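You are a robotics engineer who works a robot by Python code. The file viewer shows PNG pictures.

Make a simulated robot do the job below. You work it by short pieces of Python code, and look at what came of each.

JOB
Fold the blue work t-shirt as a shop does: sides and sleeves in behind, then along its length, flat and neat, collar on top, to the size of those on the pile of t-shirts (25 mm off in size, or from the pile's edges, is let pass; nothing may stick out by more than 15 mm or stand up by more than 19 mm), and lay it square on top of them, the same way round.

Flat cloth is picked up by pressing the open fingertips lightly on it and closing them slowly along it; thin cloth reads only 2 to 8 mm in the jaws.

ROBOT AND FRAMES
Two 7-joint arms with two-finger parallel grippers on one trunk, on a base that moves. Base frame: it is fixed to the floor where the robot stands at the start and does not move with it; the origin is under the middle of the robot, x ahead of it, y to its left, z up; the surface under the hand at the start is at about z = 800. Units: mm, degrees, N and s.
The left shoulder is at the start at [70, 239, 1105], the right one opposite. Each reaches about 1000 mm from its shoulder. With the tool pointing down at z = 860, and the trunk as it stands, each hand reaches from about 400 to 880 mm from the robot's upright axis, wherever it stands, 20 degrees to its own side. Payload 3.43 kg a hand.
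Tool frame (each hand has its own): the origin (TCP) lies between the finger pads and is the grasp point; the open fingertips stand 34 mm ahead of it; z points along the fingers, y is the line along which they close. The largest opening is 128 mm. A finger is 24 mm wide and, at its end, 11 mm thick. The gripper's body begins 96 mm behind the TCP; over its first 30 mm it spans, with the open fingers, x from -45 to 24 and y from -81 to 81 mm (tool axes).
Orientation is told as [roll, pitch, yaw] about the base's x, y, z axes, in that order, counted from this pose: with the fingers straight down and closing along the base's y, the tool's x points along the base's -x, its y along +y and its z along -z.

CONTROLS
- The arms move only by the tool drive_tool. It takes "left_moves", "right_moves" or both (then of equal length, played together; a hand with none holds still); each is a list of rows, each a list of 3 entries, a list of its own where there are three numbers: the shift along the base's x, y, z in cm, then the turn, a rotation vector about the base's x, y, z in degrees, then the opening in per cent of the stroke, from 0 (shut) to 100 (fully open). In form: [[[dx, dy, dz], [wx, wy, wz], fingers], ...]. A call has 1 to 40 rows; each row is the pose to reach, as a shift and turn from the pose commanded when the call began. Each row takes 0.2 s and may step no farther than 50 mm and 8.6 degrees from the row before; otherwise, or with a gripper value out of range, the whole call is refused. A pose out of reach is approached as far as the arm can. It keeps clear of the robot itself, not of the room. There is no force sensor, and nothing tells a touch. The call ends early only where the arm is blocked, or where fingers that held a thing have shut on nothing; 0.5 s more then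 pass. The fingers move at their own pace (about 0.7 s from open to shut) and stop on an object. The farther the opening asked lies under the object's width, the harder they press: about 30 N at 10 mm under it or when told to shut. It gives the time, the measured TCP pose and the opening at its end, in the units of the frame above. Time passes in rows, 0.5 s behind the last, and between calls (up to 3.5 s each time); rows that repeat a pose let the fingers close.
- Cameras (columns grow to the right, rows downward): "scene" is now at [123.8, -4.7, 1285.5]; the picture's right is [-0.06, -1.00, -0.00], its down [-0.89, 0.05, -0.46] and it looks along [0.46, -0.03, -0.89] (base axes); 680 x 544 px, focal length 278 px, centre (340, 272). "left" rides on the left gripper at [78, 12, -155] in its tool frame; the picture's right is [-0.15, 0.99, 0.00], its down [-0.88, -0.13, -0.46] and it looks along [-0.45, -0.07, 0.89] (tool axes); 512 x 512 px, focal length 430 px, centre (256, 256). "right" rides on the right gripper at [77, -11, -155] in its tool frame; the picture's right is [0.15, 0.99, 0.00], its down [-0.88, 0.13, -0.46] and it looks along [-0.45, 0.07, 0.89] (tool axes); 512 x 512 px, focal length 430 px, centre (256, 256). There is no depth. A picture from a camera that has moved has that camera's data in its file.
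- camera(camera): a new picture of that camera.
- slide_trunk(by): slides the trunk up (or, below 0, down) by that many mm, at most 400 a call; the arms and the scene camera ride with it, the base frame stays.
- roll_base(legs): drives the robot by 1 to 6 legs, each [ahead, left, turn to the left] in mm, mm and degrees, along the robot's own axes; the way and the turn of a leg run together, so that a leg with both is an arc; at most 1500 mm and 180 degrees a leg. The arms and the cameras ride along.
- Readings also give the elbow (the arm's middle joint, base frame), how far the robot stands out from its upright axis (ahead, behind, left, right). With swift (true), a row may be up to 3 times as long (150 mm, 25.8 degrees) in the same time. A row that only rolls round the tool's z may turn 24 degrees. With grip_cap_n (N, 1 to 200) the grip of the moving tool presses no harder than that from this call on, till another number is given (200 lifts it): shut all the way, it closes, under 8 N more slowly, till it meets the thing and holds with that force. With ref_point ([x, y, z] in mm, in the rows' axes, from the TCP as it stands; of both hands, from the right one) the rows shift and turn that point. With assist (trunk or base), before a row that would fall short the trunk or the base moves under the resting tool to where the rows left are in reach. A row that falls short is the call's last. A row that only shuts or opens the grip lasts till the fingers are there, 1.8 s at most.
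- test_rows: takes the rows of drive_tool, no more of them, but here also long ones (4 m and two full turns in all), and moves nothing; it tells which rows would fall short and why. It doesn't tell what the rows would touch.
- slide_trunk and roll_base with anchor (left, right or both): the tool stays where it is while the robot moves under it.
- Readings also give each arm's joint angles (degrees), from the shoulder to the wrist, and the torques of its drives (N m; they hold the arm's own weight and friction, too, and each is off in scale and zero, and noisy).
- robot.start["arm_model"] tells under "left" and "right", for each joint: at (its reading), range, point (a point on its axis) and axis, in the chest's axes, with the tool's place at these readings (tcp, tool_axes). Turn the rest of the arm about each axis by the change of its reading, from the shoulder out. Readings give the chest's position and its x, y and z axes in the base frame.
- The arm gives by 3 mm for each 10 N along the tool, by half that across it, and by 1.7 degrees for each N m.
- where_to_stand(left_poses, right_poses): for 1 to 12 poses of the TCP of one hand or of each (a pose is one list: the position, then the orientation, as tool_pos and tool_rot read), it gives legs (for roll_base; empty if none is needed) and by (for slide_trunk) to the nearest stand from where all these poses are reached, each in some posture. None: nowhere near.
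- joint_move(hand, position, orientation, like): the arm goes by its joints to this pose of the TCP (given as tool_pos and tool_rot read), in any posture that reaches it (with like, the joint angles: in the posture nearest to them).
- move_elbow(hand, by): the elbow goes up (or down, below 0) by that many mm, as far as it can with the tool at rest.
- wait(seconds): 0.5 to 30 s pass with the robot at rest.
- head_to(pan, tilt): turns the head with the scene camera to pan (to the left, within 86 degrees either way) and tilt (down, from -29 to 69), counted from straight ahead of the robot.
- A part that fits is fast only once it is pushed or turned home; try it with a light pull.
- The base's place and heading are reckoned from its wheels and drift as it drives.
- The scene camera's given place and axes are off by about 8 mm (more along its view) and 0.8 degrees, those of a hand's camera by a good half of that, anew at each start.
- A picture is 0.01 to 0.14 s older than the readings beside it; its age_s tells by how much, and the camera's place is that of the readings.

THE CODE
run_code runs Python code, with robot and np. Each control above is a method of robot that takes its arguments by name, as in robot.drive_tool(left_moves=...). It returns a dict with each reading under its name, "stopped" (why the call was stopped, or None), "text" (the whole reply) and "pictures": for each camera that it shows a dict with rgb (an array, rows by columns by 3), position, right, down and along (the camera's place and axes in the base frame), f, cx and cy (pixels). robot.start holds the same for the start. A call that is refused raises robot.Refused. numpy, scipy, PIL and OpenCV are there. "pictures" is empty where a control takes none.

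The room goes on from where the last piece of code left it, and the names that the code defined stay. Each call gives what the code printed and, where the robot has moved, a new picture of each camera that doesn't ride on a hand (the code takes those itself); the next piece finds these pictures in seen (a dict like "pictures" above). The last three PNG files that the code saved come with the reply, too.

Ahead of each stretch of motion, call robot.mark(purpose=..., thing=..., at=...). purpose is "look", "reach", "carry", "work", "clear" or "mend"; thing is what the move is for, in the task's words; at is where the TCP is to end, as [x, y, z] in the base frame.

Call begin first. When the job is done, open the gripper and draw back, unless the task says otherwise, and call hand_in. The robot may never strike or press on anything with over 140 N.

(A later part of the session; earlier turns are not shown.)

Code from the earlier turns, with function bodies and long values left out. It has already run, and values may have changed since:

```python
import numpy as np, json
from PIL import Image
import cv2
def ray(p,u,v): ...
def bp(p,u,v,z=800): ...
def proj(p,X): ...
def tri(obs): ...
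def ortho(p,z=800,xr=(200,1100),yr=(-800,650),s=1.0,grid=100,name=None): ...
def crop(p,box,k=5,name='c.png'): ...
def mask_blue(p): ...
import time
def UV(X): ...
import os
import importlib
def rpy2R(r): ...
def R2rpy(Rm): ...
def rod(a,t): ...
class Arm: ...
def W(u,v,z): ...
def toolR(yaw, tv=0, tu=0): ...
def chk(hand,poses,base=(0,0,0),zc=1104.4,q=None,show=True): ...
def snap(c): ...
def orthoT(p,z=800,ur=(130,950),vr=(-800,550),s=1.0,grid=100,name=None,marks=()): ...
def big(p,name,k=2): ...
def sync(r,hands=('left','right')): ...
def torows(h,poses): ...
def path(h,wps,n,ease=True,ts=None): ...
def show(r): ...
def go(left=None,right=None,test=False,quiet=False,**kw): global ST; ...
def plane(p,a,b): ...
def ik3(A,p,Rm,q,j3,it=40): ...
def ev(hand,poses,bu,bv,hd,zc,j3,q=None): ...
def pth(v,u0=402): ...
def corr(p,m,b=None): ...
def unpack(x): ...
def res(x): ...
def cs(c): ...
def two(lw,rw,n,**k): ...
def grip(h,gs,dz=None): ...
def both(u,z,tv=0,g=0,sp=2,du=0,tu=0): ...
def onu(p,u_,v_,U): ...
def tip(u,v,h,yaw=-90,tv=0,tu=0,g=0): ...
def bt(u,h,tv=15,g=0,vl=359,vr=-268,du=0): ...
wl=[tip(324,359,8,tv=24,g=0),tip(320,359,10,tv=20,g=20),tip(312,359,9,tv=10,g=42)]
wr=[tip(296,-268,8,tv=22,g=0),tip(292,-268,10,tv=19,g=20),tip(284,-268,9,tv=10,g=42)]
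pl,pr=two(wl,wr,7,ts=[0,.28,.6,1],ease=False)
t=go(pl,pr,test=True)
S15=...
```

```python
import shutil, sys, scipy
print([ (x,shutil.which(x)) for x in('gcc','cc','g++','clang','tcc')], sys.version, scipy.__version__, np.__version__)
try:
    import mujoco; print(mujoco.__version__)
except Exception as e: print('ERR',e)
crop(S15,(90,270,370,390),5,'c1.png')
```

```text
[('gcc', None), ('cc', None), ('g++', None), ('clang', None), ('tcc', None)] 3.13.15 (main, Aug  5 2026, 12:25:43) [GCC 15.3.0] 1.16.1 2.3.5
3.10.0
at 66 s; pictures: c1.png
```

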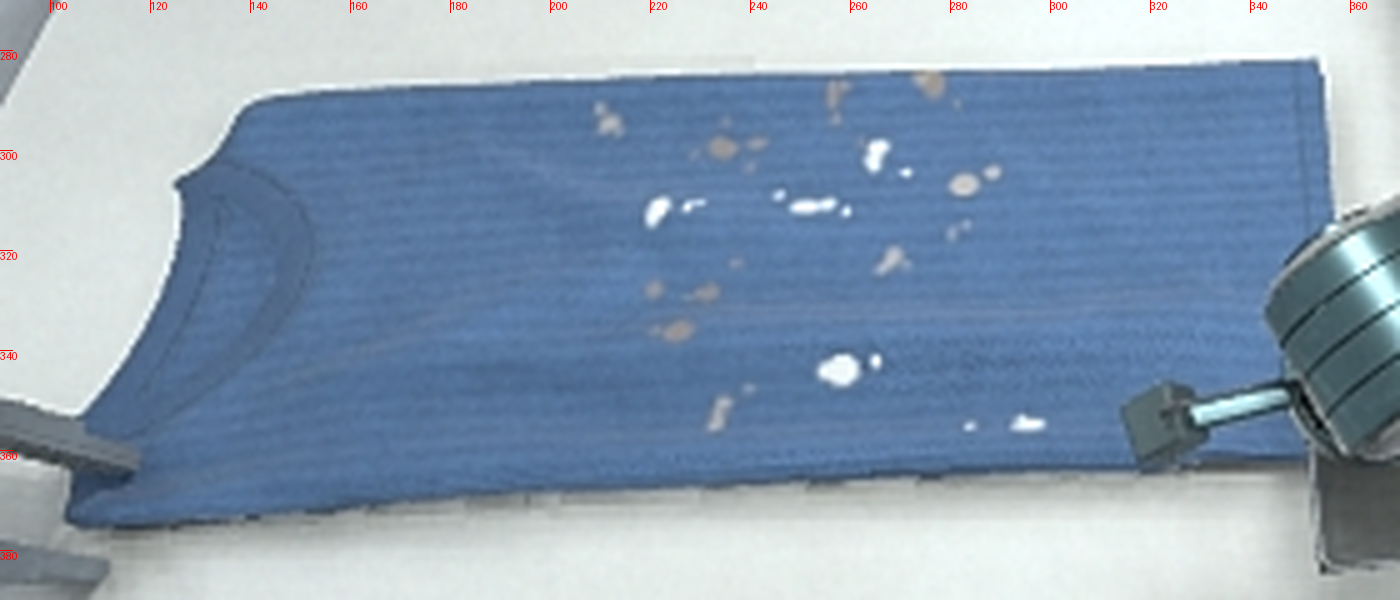

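```python
src=r'''
import numpy as np, sys, json, pickle, time
from scipy.spatial import Delaunay, cKDTree
import scipy.sparse as sp, cv2
half=[(248,0),(248,412),(297,393),(381,529),(366,545),(212,639),(134,669),(91,685),(78,702),(62,688),(0,680)]
POLY=np.array(half+[(-a,b) for a,b in half[-2::-1]],float)
def inside(P): 
    c=POLY.astype(np.float32).reshape(-1,1,2); return np.array([cv2.pointPolygonTest(c,(float(a),float(b)),True) for a,b in P])
def mesh():
    da=134/7; db=331/17
    G=np.array([(i*da,j*db) for i in range(-20,21) for j in range(0,38)])
    Pl=[p for p in G if (abs(p[0])<249.5 and p[1]<405)]
    G2=np.array([p for p in G if not(abs(p[0])<249.5 and p[1]<405)]); Pl+=list(G2[inside(G2)>9])
    for s in(1,-1):
        for (p,q) in zip(half[1:-1],half[2:]):
            p=np.array(p,float);q=np.array(q,float); n=max(1,int(round(np.linalg.norm(q-p)/21)))
            for k in range(n): x=p+(q-p)*k/n; Pl.append(np.array([s*x[0],x[1]]))
    Pl.append(np.array([0,680.])); P=np.array(Pl)
    ij=np.round(P/[da,db]); jit=np.zeros_like(P); jit[:,0]=0.02*(((ij[:,0]+ij[:,1])%2)*2-1)*((ij[:,0]%2)*2-1)*0; rng=np.random.default_rng(0); jit+=rng.normal(0,0.01,P.shape)
    T=Delaunay(P+jit).simplices; c=P[T].mean(1); e1=P[T[:,1]]-P[T[:,0]]; e2=P[T[:,2]]-P[T[:,0]]; ar=(e1[:,0]*e2[:,1]-e1[:,1]*e2[:,0])/2
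    k=(inside(c)>0.5)&(np.abs(ar)>40); T=T[k]; ar=ar[k]; T[ar<0]=T[ar<0][:,::-1]
    return P/1000,T,np.abs(ar)/1e6
def cross(a,b): return np.stack([a[1]*b[2]-a[2]*b[1],a[2]*b[0]-a[0]*b[2],a[0]*b[1]-a[1]*b[0]])
def dot(a,b): return a[0]*b[0]+a[1]*b[1]+a[2]*b[2]
class Sim:
    def __init__(s,Lb=0.02,kf=0.0,k2=4,mut=0.45,muc=1.0,t=0.003,damp=1.5):
        s.P,s.T,ar=mesh(); n=s.n=len(s.P); rho=0.3; s.m=np.maximum(np.bincount(s.T.ravel(),np.repeat(ar,3)/3,n),2.2e-4)*rho
        ed={}
        for ti,tr in enumerate(s.T):
            for k in range(3): ed.setdefault(tuple(sorted((tr[k],tr[(k+1)%3]))),[]).append((ti,tr[k],tr[(k+1)%3],tr[(k+2)%3]))
        s.E=np.array(list(ed)).T; s.L=np.linalg.norm(s.P[s.E[0]]-s.P[s.E[1]],axis=1)
        H=[(v[0][1],v[0][2],v[0][3],v[1][3],ar[v[0][0]]+ar[v[1][0]]) for v in ed.values() if len(v)==2]
        s.H=np.array([h[:4] for h in H]).T; A=np.array([h[4] for h in H]); le=np.linalg.norm(s.P[s.H[0]]-s.P[s.H[1]],axis=1)
        D=rho*9.81*Lb**3; s.kb=D*le**2/A; s.Mf=D*kf*le; s.k2=k2*s.kb; s.thp=np.zeros(len(A)); s.th0=np.zeros(len(A)); s.th=np.zeros(len(A))
        s.mut,s.muc,s.t,s.damp=mut,muc,t,damp; s.dt=6e-4; s.ks=55.; s.kc=22.
        s.x=np.vstack([s.P.T,np.full(n,t/2)]); s.v=np.zeros((3,n)); s.cnt=0; s.cm=s.P[s.T].mean(1); s.fix=None
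        s.iE=np.r_[s.E[0],s.E[1],s.H.ravel()]
    def ang(s):
        x=s.x; x0,x1,x2,x3=[x.take(h,1) for h in s.H]; e=x1-x0; a=x2-x0; b=x3-x0
        n1=cross(e,a); n2=cross(b,e); l2=dot(e,e); l=np.sqrt(l2)
        th=np.arctan2(dot(cross(n1,n2),e)/l,dot(n1,n2)); g2=-n1*(l/dot(n1,n1)); g3=-n2*(l/dot(n2,n2)); wa=dot(a,e)/l2; wb=dot(b,e)/l2
        return th,(-(1-wa)*g2-(1-wb)*g3,-wa*g2-wb*g3,g2,g3)
    def cand(s):
        X=s.x.T; c=X[s.T].mean(1); pr=cKDTree(X).sparse_distance_matrix(cKDTree(c),0.0195,output_type='ndarray'); i,j=pr['i'],pr['j']
        k=(s.T[j]!=i[:,None]).all(1)&(np.linalg.norm(s.P[i]-s.cm[j],axis=1)>0.0215); i,j=i[k],j[k]
        T=s.T[j].T; a=s.x.take(T[0],1); e1=s.x.take(T[1],1)-a; e2=s.x.take(T[2],1)-a; p=s.x.take(i,1)-a; n=cross(e1,e2); nn=dot(n,n)
        w1=dot(cross(p,e2),n)/nn; w2=dot(cross(e1,p),n)/nn; n/=np.sqrt(nn); d=dot(p,n); w=np.stack([1-w1-w2,w1,w2]); mw=w.min(0)
        k=(mw>-0.08)&(np.abs(d)<s.t+0.003); i,T,w,n,d,mw=i[k],T[:,k],w[:,k],n[:,k],d[k],mw[k]; n=n*np.sign(d)
        key=i*2+(np.einsum('ij,ij->j',n,s.vn.take(i,1))>0); o=np.lexsort((np.abs(d)-0.002*np.minimum(mw,0)/0.08,key)); o=o[np.r_[True,np.diff(key[o])!=0]] if len(o) else o
        i,T,w,n=i[o],T[:,o],np.clip(w[:,o],0,1),n[:,o]; w/=w.sum(0); m=len(i)
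        s.C=sp.csr_matrix((np.r_[np.ones(m),-w.ravel()],(np.tile(np.arange(m),4),np.r_[i,T.ravel()])),shape=(m,s.n)); s.CT=s.C.T.tocsr(); s.cn=n.T.copy()
    def step(s,floor=None):
        x=s.x; dt=s.dt; n=s.n
        d=x.take(s.E[1],1)-x.take(s.E[0],1); l=np.sqrt(dot(d,d)); d/=l; dv=dot(s.v.take(s.E[1],1)-s.v.take(s.E[0],1),d); fe=d*(s.ks*(l-s.L)+0.008*dv)
        th,g=s.ang(); th=s.th+(th-s.th+np.pi)%(2*np.pi)-np.pi; w=(th-s.th)/dt; s.th=th
        mf=np.clip(s.k2*(th-s.thp),-s.Mf,s.Mf); s.thp=th-mf/s.k2; Mo=-(s.kb*(th-s.th0+0.01*w)+mf)
        al=np.concatenate([fe,-fe]+[Mo*q for q in g],1); F=np.stack([np.bincount(s.iE,al[k],n) for k in range(3)]); F[2]-=9.81*s.m
        if s.cnt%8==0:
            tn=cross(x.take(s.T[:,1],1)-x.take(s.T[:,0],1),x.take(s.T[:,2],1)-x.take(s.T[:,0],1)); s.vn=np.stack([np.bincount(s.T.ravel(),np.repeat(tn[k],3),n) for k in range(3)]); s.cand()
        s.cnt+=1; v=s.v*(1-s.damp*dt)+F/s.m*dt
        if s.C.shape[0]:
            dd=((s.C@x.T)*s.cn).sum(1); rv=s.C@v.T; vn=(rv*s.cn).sum(1); N=np.maximum(s.kc*(s.t-dd)-0.015*vn,0)*(dd<s.t); vt=rv-vn[:,None]*s.cn; sp_=np.sqrt((vt*vt).sum(1))+1e-9
            Fc=N[:,None]*s.cn-vt*(np.minimum(s.muc*N,0.022*sp_/1)/sp_)[:,None]; v+=(s.CT@Fc).T/s.m*dt
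        need=(s.t/2-x[2])/dt; dvn=np.maximum(np.minimum(need,0.02)-v[2],0); v[2]+=dvn; st=np.hypot(v[0],v[1])+1e-12; v[:2]*=np.maximum(0,1-s.mut*dvn/st)
        if s.fix is not None: idx,tg=s.fix; v[:,idx]=(tg-x[:,idx])/dt
        s.v=v; s.x=x+v*dt
    def strip(s,ko=0.3):
        a,b=s.P.T; f=0.134; x=s.x; t=s.t
        x[0]=np.where(a>f,2*f-a,np.where(a<-f,-2*f-a,a)); x[2]=np.where(a>f+1e-4,t/2,np.where(a<-f-1e-4,1.5*t,2.5*t)); x[2][np.abs(np.abs(a)-f)<1e-4]=2*t
        th,_=s.ang(); on=(np.abs(np.abs(a[s.H[0]])-f)<1e-4)&(np.abs(a[s.H[0]]-a[s.H[1]])<1e-4); s.th=th.copy(); s.thp=th.copy(); s.th0[on]=th[on]*(1-ko)
def run(c):
    s=Sim(**c.get('mat',{})); s.strip(c.get('ko',0.25)); out=[]; dt=s.dt
    for k in range(int(0.4/dt)): s.step()
    a,b=s.P.T; b0=0.331; db=0.331/17; lat=np.abs(np.abs(a)-0.134); l0=c['lat']/1000
    idx=np.where((np.abs(b-b0)<db*1.1)&(np.abs(lat-l0)<0.0125)&(np.abs(a)<0.25))[0]; x0=s.x[:,idx].copy(); inner=np.abs(a[idx])>0.135; row=np.round((b[idx]-b0)/db); side=np.sign(a[idx])
    loc=np.stack([x0[0],row*np.where(inner,0.0016,0.0048),np.where(row==0,db+np.where(inner,0,0.002),0.001*(~inner))])
    key=np.array(c['path'],float); from scipy.interpolate import PchipInterpolator as PI; f=PI(key[:,0],key[:,1:]/1000); T=key[-1,0]; t0=0.5
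    nk=int((t0+T+c.get('after',1.0))/dt); sn=int(0.25/dt)
    for k in range(nk):
        t=k*dt
        if t<t0:
            q=t/t0; q=q*q*(3-2*q); tg=x0.copy(); end=loc+np.array([[0],[b0],[0.003]]); tg[1]=x0[1]+(end[1]-x0[1])*q; tg[2]=x0[2]+(end[2]-x0[2])*np.sin(q*np.pi/2); s.fix=(idx,tg)
        elif t<t0+T:
            y,h,spd,tl=f(t-t0); tl=np.radians(tl*1000); tg=loc.copy(); tg[0]+=side*spd; tg[1]=b0+y+loc[1]*np.cos(tl)-loc[2]*np.sin(tl); tg[2]=h+loc[2]*np.cos(tl)+loc[1]*np.sin(tl); s.fix=(idx,tg)
        else: s.fix=None
        s.step()
        if k%sn==0: out.append((t-t0,s.x.copy()))
    out.append((t-t0,s.x.copy())); return s.P,s.T,out
if __name__=='__main__':
    for c in json.load(open(sys.argv[1])):
        t=time.time(); r=run(c); pickle.dump(r,open(c['name']+'.pkl','wb')); print(c['name'],time.time()-t,flush=True)
'''
os.makedirs('model',exist_ok=True); open('model/toy.py','w').write(src)
sys.path.insert(0,os.path.abspath('model')); import toy; importlib.reload(toy)
s=toy.Sim(); s.strip(); print(s.n,len(s.T)); t=time.time()
# gradient check
th,g=s.ang(); dx=np.random.randn(*s.x.shape)*1e-8; s.x+=dx; th2,_=s.ang(); print(np.abs(th2-th-sum(toy.dot(q,dx[:,h]) for q,h in zip(g,s.H))).max(),np.abs(th2-th).max())
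for k in range(600): s.step()
print(time.time()-t,s.x[2].max(),np.abs(s.v).max(),s.C.shape)
```

```text
1054 1974
6.089372117202912e-12 5.2557851867262265e-06
0.6984255313873291 0.007984841607621801 0.000228700341727249 (1011, 1054)
at 66 s; pictures: none, as the robot has not moved
```

```python
import subprocess,pickle
def launch(cfgs):
    ps=[]
    for i in range(2):
        if cfgs[i::2]:
            json.dump(cfgs[i::2],open(f'model/j{i}.json','w')); ps.append(subprocess.Popen([sys.executable,'toy.py',f'j{i}.json'],cwd='model',env={**os.environ,'OMP_NUM_THREADS':'1','OPENBLAS_NUM_THREADS':'1'},stdout=open(f'model/log{i}','w'),stderr=subprocess.STDOUT))
    return ps
def rend(Pm,T,x,ax=(0,1,2),sg=(1,1,1),size=(340,440),hide=None,ctr=None):
    X=np.stack([x[a]*s for a,s in zip(ax,sg)],1)*1000; c=(X[:,:2].min(0)+X[:,:2].max(0))/2 if ctr is None else ctr
    im=np.full((size[1],size[0],3),255,np.uint8); cm=Pm[T].mean(1); n=np.cross(X[T[:,1]]-X[T[:,0]],X[T[:,2]]-X[T[:,0]]); n/=np.linalg.norm(n,axis=1)[:,None]; n*=np.sign(n[:,2:3]); sh=0.55+0.45*(n@np.array([0.5,0.3,0.81]))
    for k in np.argsort(X[T][:,:,2].mean(1)):
        if hide is not None and hide(cm[k]): continue
        col=np.array([90,130,230] if abs(cm[k,0])<0.134 else ([240,150,60] if cm[k,0]<0 else [80,200,110]))*sh[k]
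        p=(X[T[k],:2]-c)*[1,-1]+np.array(size)/2; cv2.fillConvexPoly(im,(p*16).astype(np.int32),tuple(map(int,col)),shift=4)
    return im
def hmap(Pm,T,x,size=(340,440)):
    X=x.T*1000; c=(X[:,:2].min(0)+X[:,:2].max(0))/2; Hm=np.zeros((size[1],size[0]),np.float32)
    for k in np.argsort(X[T][:,:,2].mean(1)): cv2.fillConvexPoly(Hm,(((X[T[k],:2]-c)*[1,-1]+np.array(size)/2)*16).astype(np.int32),float(X[T[k],2].mean()),shift=4)
    im=cv2.applyColorMap(np.clip(Hm*6,0,255).astype(np.uint8),cv2.COLORMAP_JET)[...,::-1].copy(); im[Hm==0]=255; return im,Hm
def sheet(names,th,name):
    rows=[]
    for nm in names:
        Pm,T,out=pickle.load(open(f'model/{nm}.pkl','rb')); xh=min(out,key=lambda o:abs(o[0]-th))[1]; xf=out[-1][1]
        a=rend(Pm,T,xh,(0,2,1),(1,1,1),hide=lambda c:abs(c[0])<0.134 and c[1]>0.331); b=rend(Pm,T,xh,(1,2,0),size=(200,440)); c=rend(Pm,T,xf,hide=lambda c:abs(c[0])<0.134 and c[1]>0.331); d,Hm=hmap(Pm,T,xf)
        txt='%s W%.0f L%.0f max%.0f med%.0f'%(nm,np.ptp(xf[0])*1e3,np.ptp(xf[1])*1e3,xf[2].max()*1e3,np.median(Hm[Hm>0])); print(txt)
        r=np.hstack([a,b,c,d]); cv2.putText(r,txt,(5,14),0,0.5,(0,0,0)); rows.append(r)
    Image.fromarray(np.vstack(rows)).save(name)
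base=[[0,0,3,0,0],[0.5,0,40,1,0],[2.4,0,375,2,0],[5,0,375,2,0],[5.4,-25,350,2,0],[7.9,-345,50,2,15],[8.4,-385,16,2,30],[8.6,-385,16,2,30]]
mats={'e':dict(Lb=0.020,kf=0.),'h':dict(Lb=0.018,kf=25.)}
cf=[dict(name=f'{m}{l}',lat=l,mat=mats[m],path=base) for m in mats for l in(19,57,95)]
ps=launch(cf); t=time.time()
while any(p.poll() is None for p in ps) and time.time()-t<150: time.sleep(1)
print(open('model/log0').read(),open('model/log1').read())
sheet(['e19','e57','e95'],4.9,'a.png'); sheet(['h19','h57','h95'],4.9,'b.png')
```

```text
e19 20.004220724105835
e95 23.67965793609619
h57 22.61618995666504
 e57 21.667904138565063
h19 20.234358072280884
h95 21.77421998977661

e19 W337 L359 max57 med20
e57 W307 L369 max40 med13
e95 W289 L392 max75 med15
h19 W328 L372 max35 med13
h57 W271 L372 max28 med12
h95 W288 L376 max51 med13
at 66 s; pictures: a.png, b.png
```

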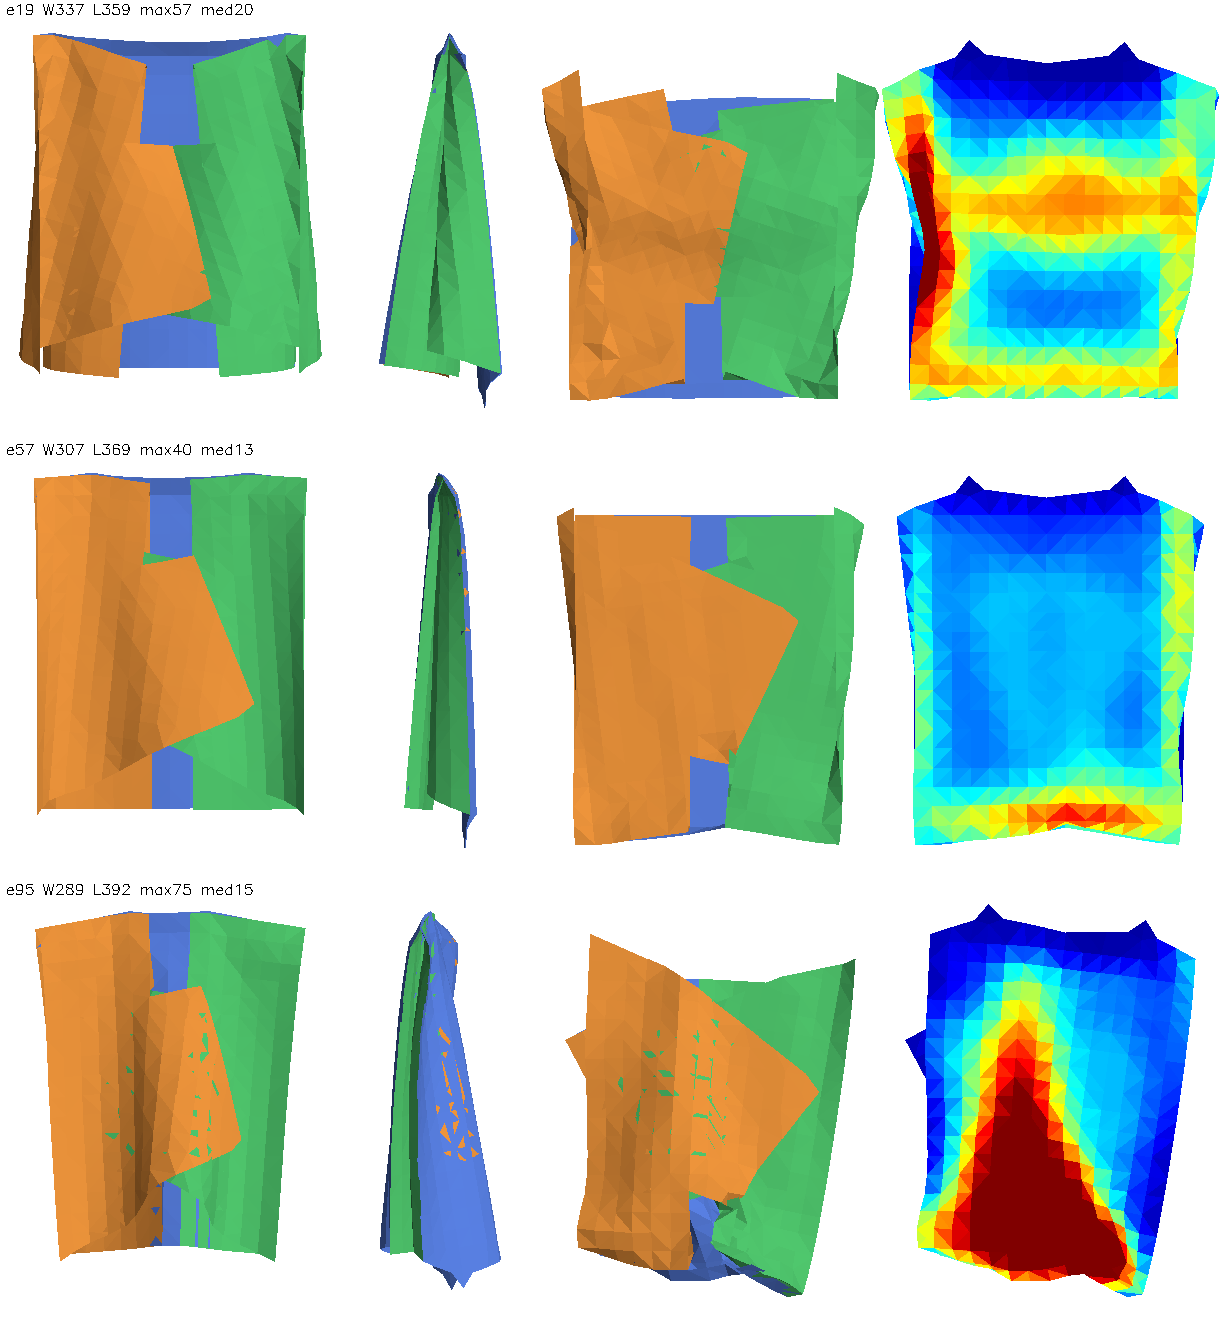

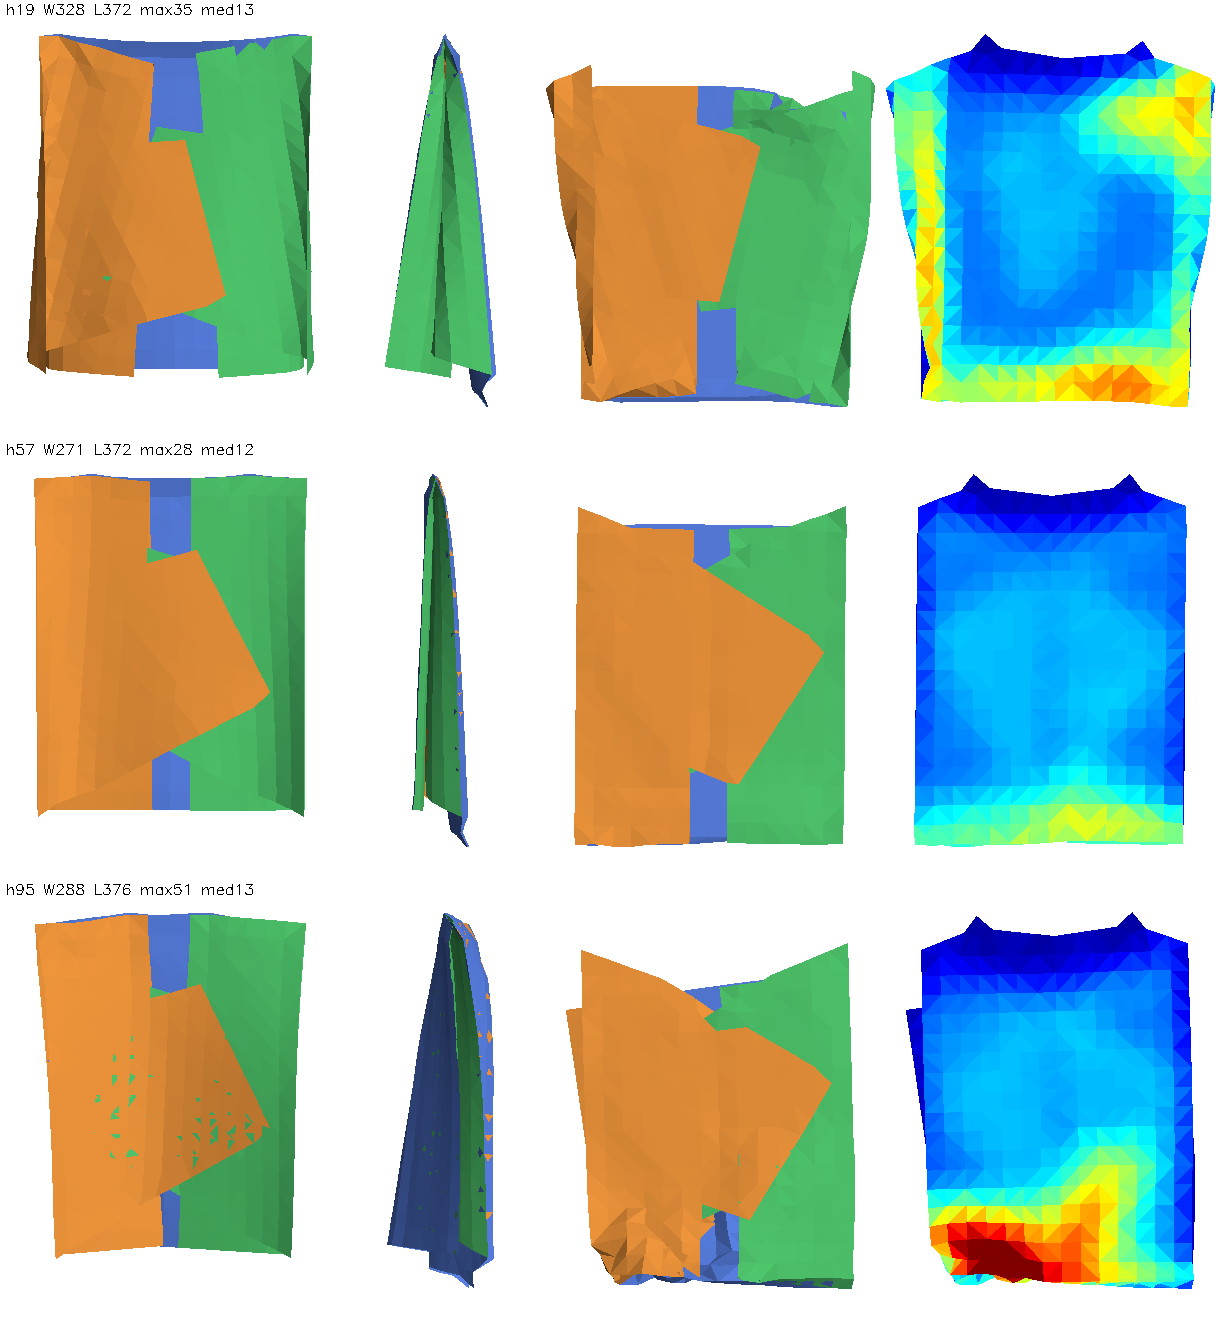

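```python
mats={'e':dict(Lb=0.020,kf=0.),'h':dict(Lb=0.018,kf=25.),'s':dict(Lb=0.014,kf=20.)}
def runall(cf,tm=170):
    ps=launch(cf); t=time.time()
    while any(p.poll() is None for p in ps) and time.time()-t<tm: time.sleep(1)
    print([p.poll() for p in ps],open('model/log0').read()[-300:],open('model/log1').read()[-300:])
cf=[dict(name=f'{m}{l}',lat=l,mat=mats[m],path=base) for m in mats for l in(48,67,76)]+[dict(name='s57',lat=57,mat=mats['s'],path=base)]
runall(cf)
sheet(['e48','e67','e76'],4.9,'a.png'); sheet(['h48','h67','h76'],4.9,'b.png'); sheet(['s48','s57','s67','s76'],4.9,'c.png')
```

```text
[0, 0] e48 21.89768886566162
e76 21.483412265777588
h67 22.160415172576904
s48 19.086567878723145
s76 21.865504026412964
 e67 22.638231992721558
h48 23.30473017692566
h76 23.618748903274536
s67 20.42739224433899
s57 20.1230685710907

e48 W292 L377 max33 med13
e67 W299 L377 max23 med12
e76 W276 L371 max26 med13
h48 W271 L373 max27 med13
h67 W272 L371 max28 med13
h76 W270 L371 max28 med12
s48 W295 L375 max25 med14
s57 W279 L369 max51 med19
s67 W290 L375 max29 med14
s76 W277 L372 max42 med16
at 66 s; pictures: a.png, b.png, c.png
```

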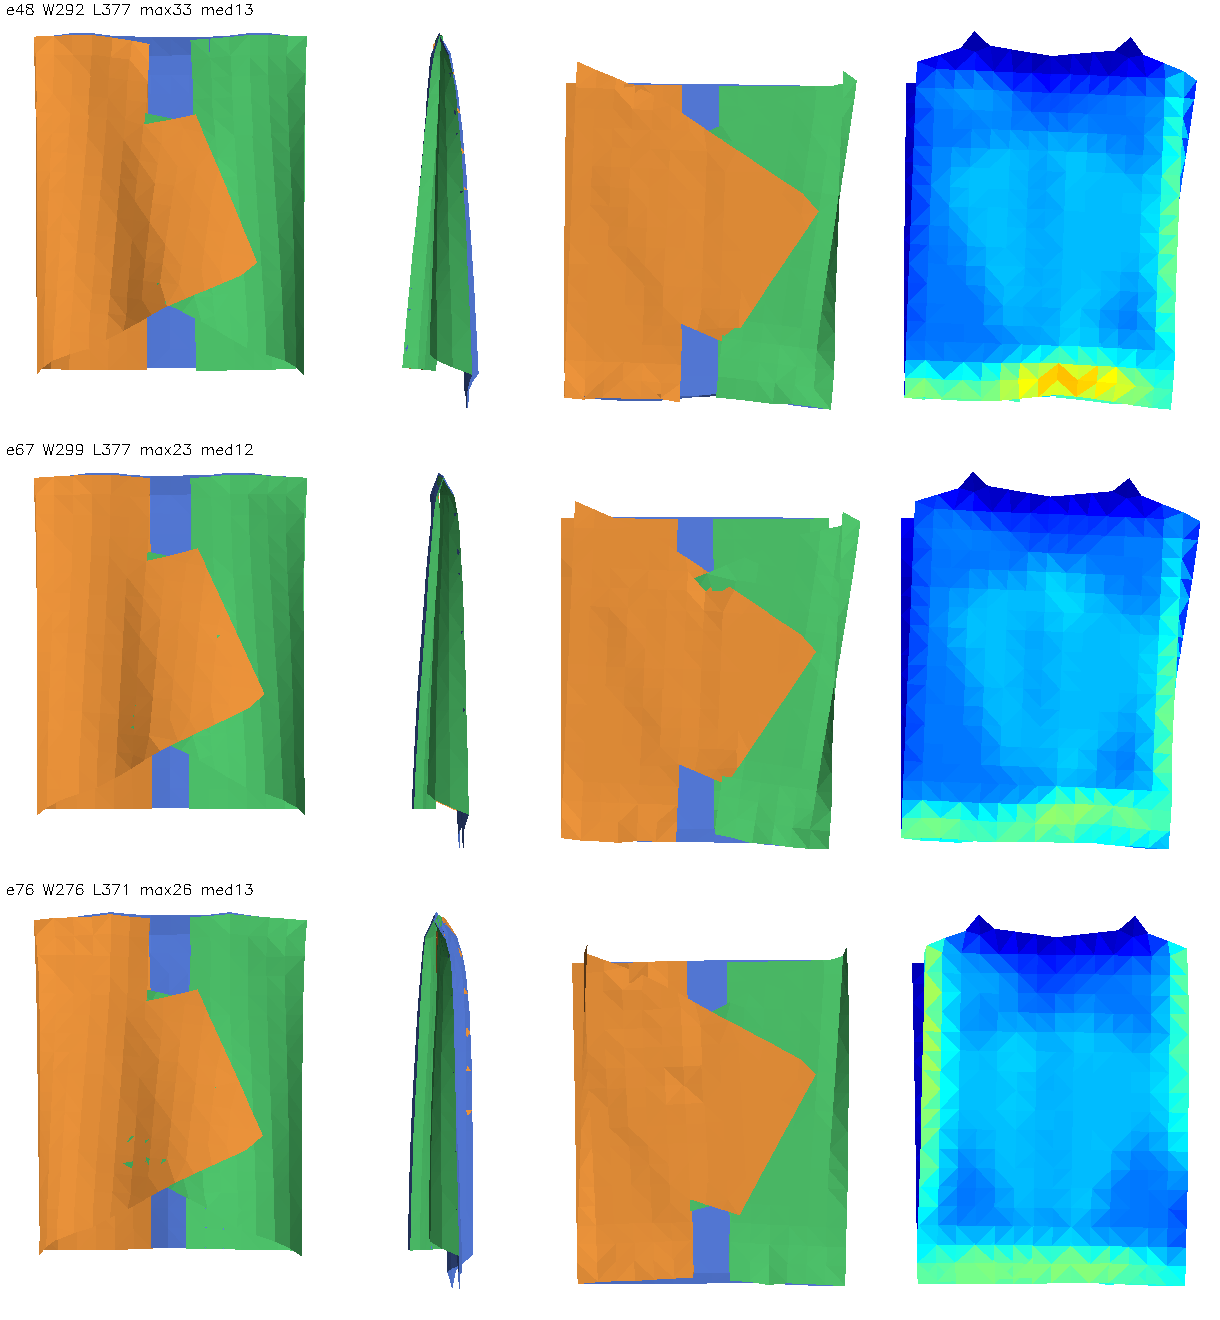

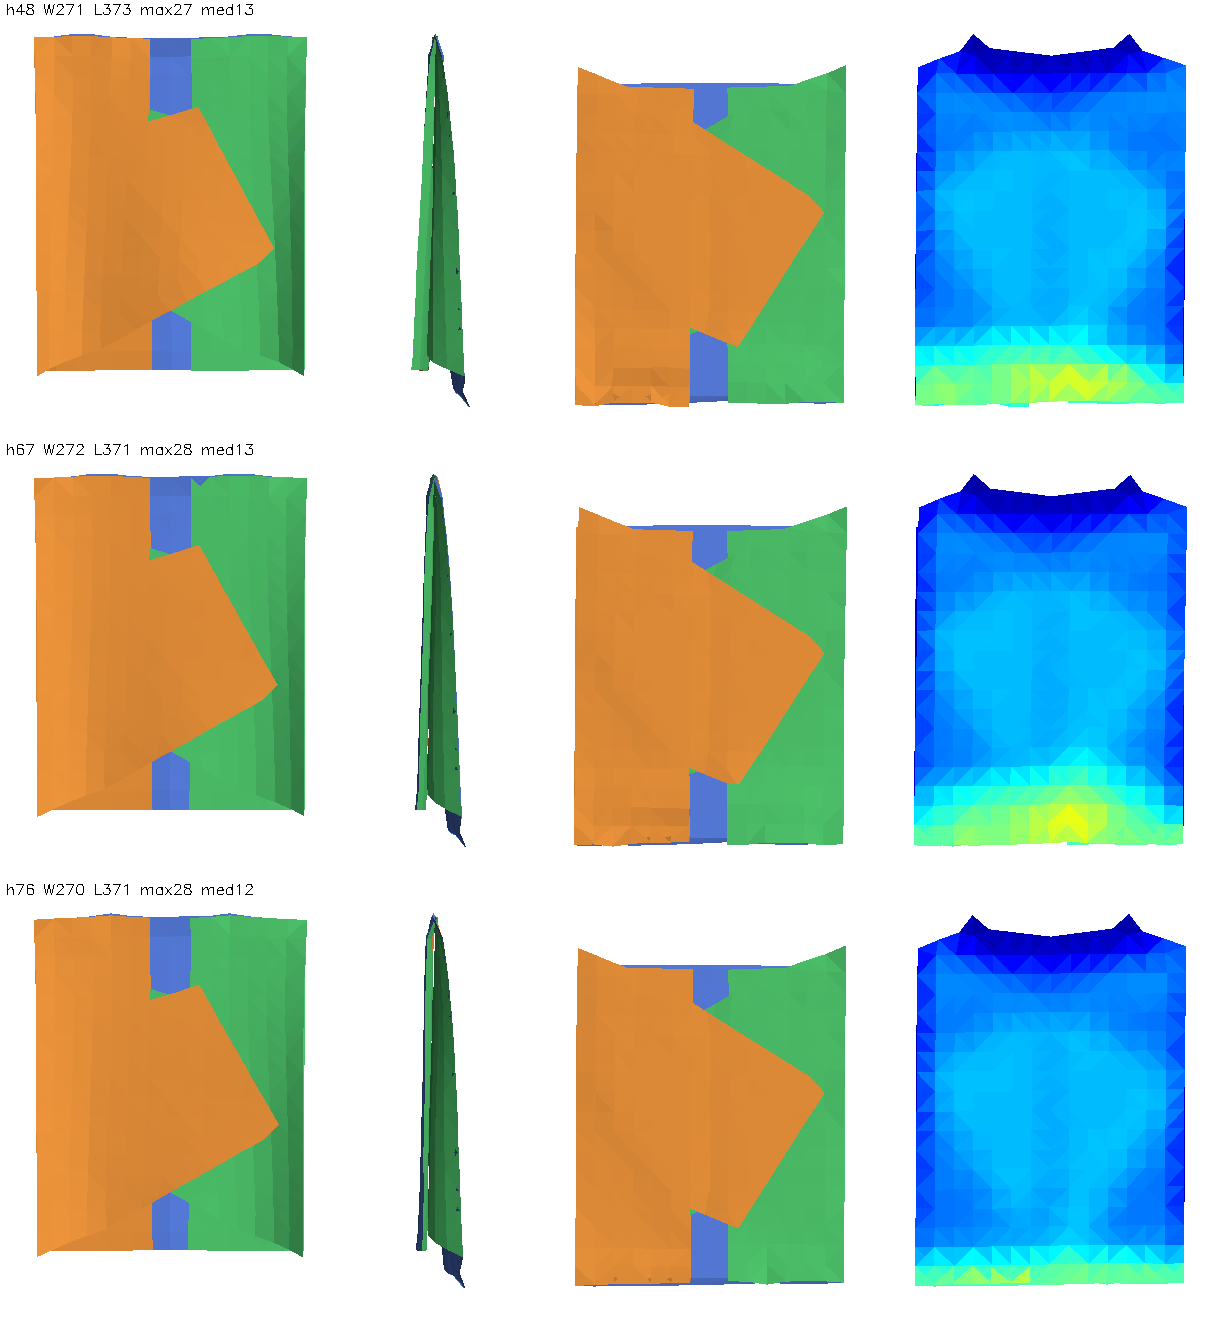

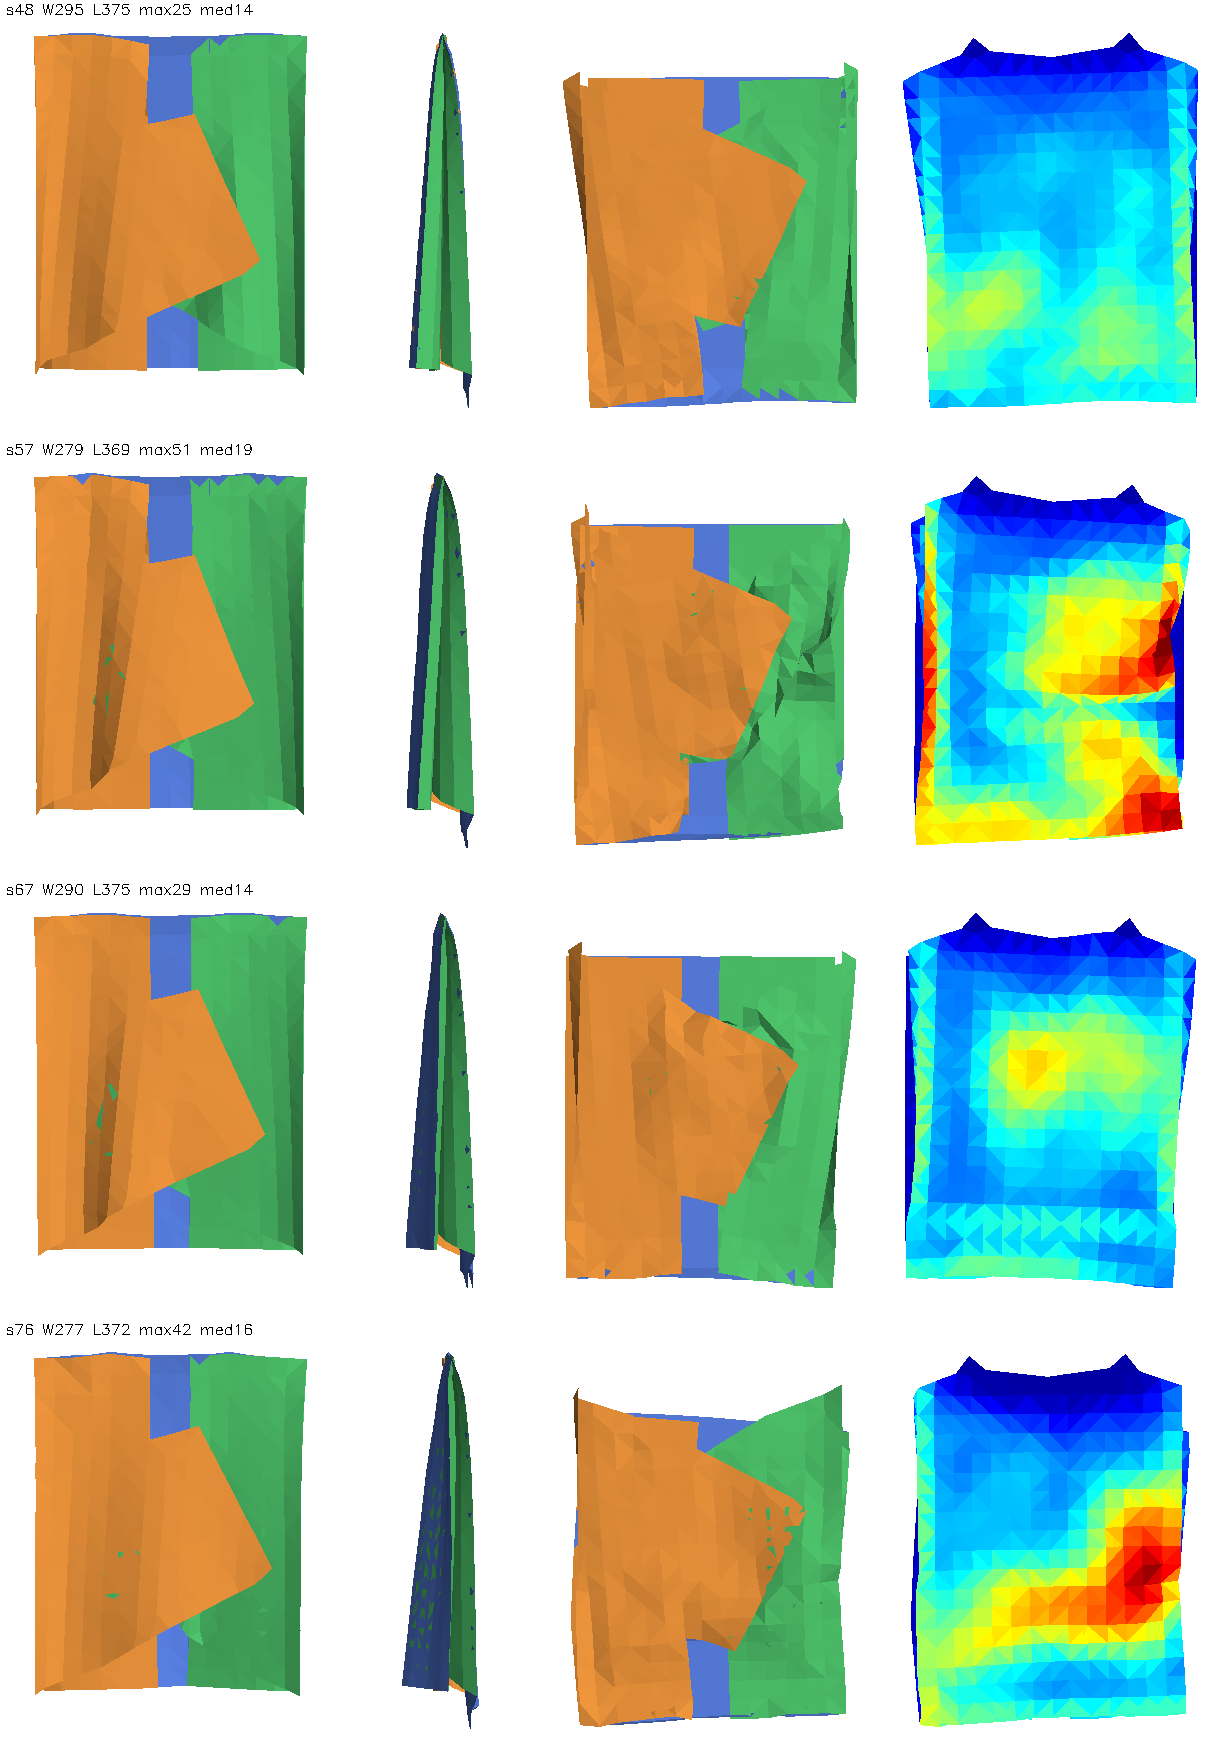

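```python
up=[[0,0,3,0,0],[0.5,0,40,1,0],[2.4,0,375,2,0],[4,0,375,2,0]]
V={'0':[[4.4,-25,350,2,0],[6.9,-345,50,2,15],[7.4,-385,16,2,25],[7.6,-385,16,2,25]],
   '1':[[4.4,-25,350,2,0],[5.1,-125,298,2,5],[6.1,-275,175,2,10],[6.9,-372,55,2,15],[7.4,-395,16,2,25],[7.6,-395,16,2,25]],
   '2':[[4.4,-25,350,2,0],[5.4,-135,210,2,5],[6.4,-265,80,2,10],[7.4,-390,16,2,25],[7.6,-390,16,2,25]],
   '3':[[4.4,-35,350,2,0],[5.1,-150,295,2,5],[6.1,-320,165,2,10],[6.9,-430,55,2,15],[7.4,-470,16,2,25],[7.6,-470,16,2,25]]}
cf=[dict(name=f'{m}V{k}',lat=67,mat={**mats[m],'mut':0.75},path=up+V[k]) for m in mats for k in V]
runall(cf)
for m,f in zip('ehs','abc'): sheet([f'{m}V{k}' for k in V],5.6,f+'.png')
```

```text
[0, 0] eV0 19.623830556869507
eV2 20.11905264854431
hV0 23.256763219833374
hV2 21.819237232208252
sV0 19.708677768707275
sV2 19.36550211906433
 eV1 20.35358452796936
eV3 20.311182975769043
hV1 20.8258376121521
hV3 20.181857585906982
sV1 19.396864652633667
sV3 21.10937523841858

eV0 W294 L377 max32 med13
eV1 W269 L374 max43 med12
eV2 W276 L366 max32 med16
eV3 W271 L371 max24 med12
hV0 W272 L372 max19 med12
hV1 W270 L373 max39 med12
hV2 W269 L372 max26 med13
hV3 W273 L371 max23 med12
sV0 W271 L372 max25 med13
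sV1 W272 L372 max38 med13
sV2 W271 L370 max26 med11
sV3 W270 L371 max25 med13
at 66 s; pictures: a.png, b.png, c.png
```

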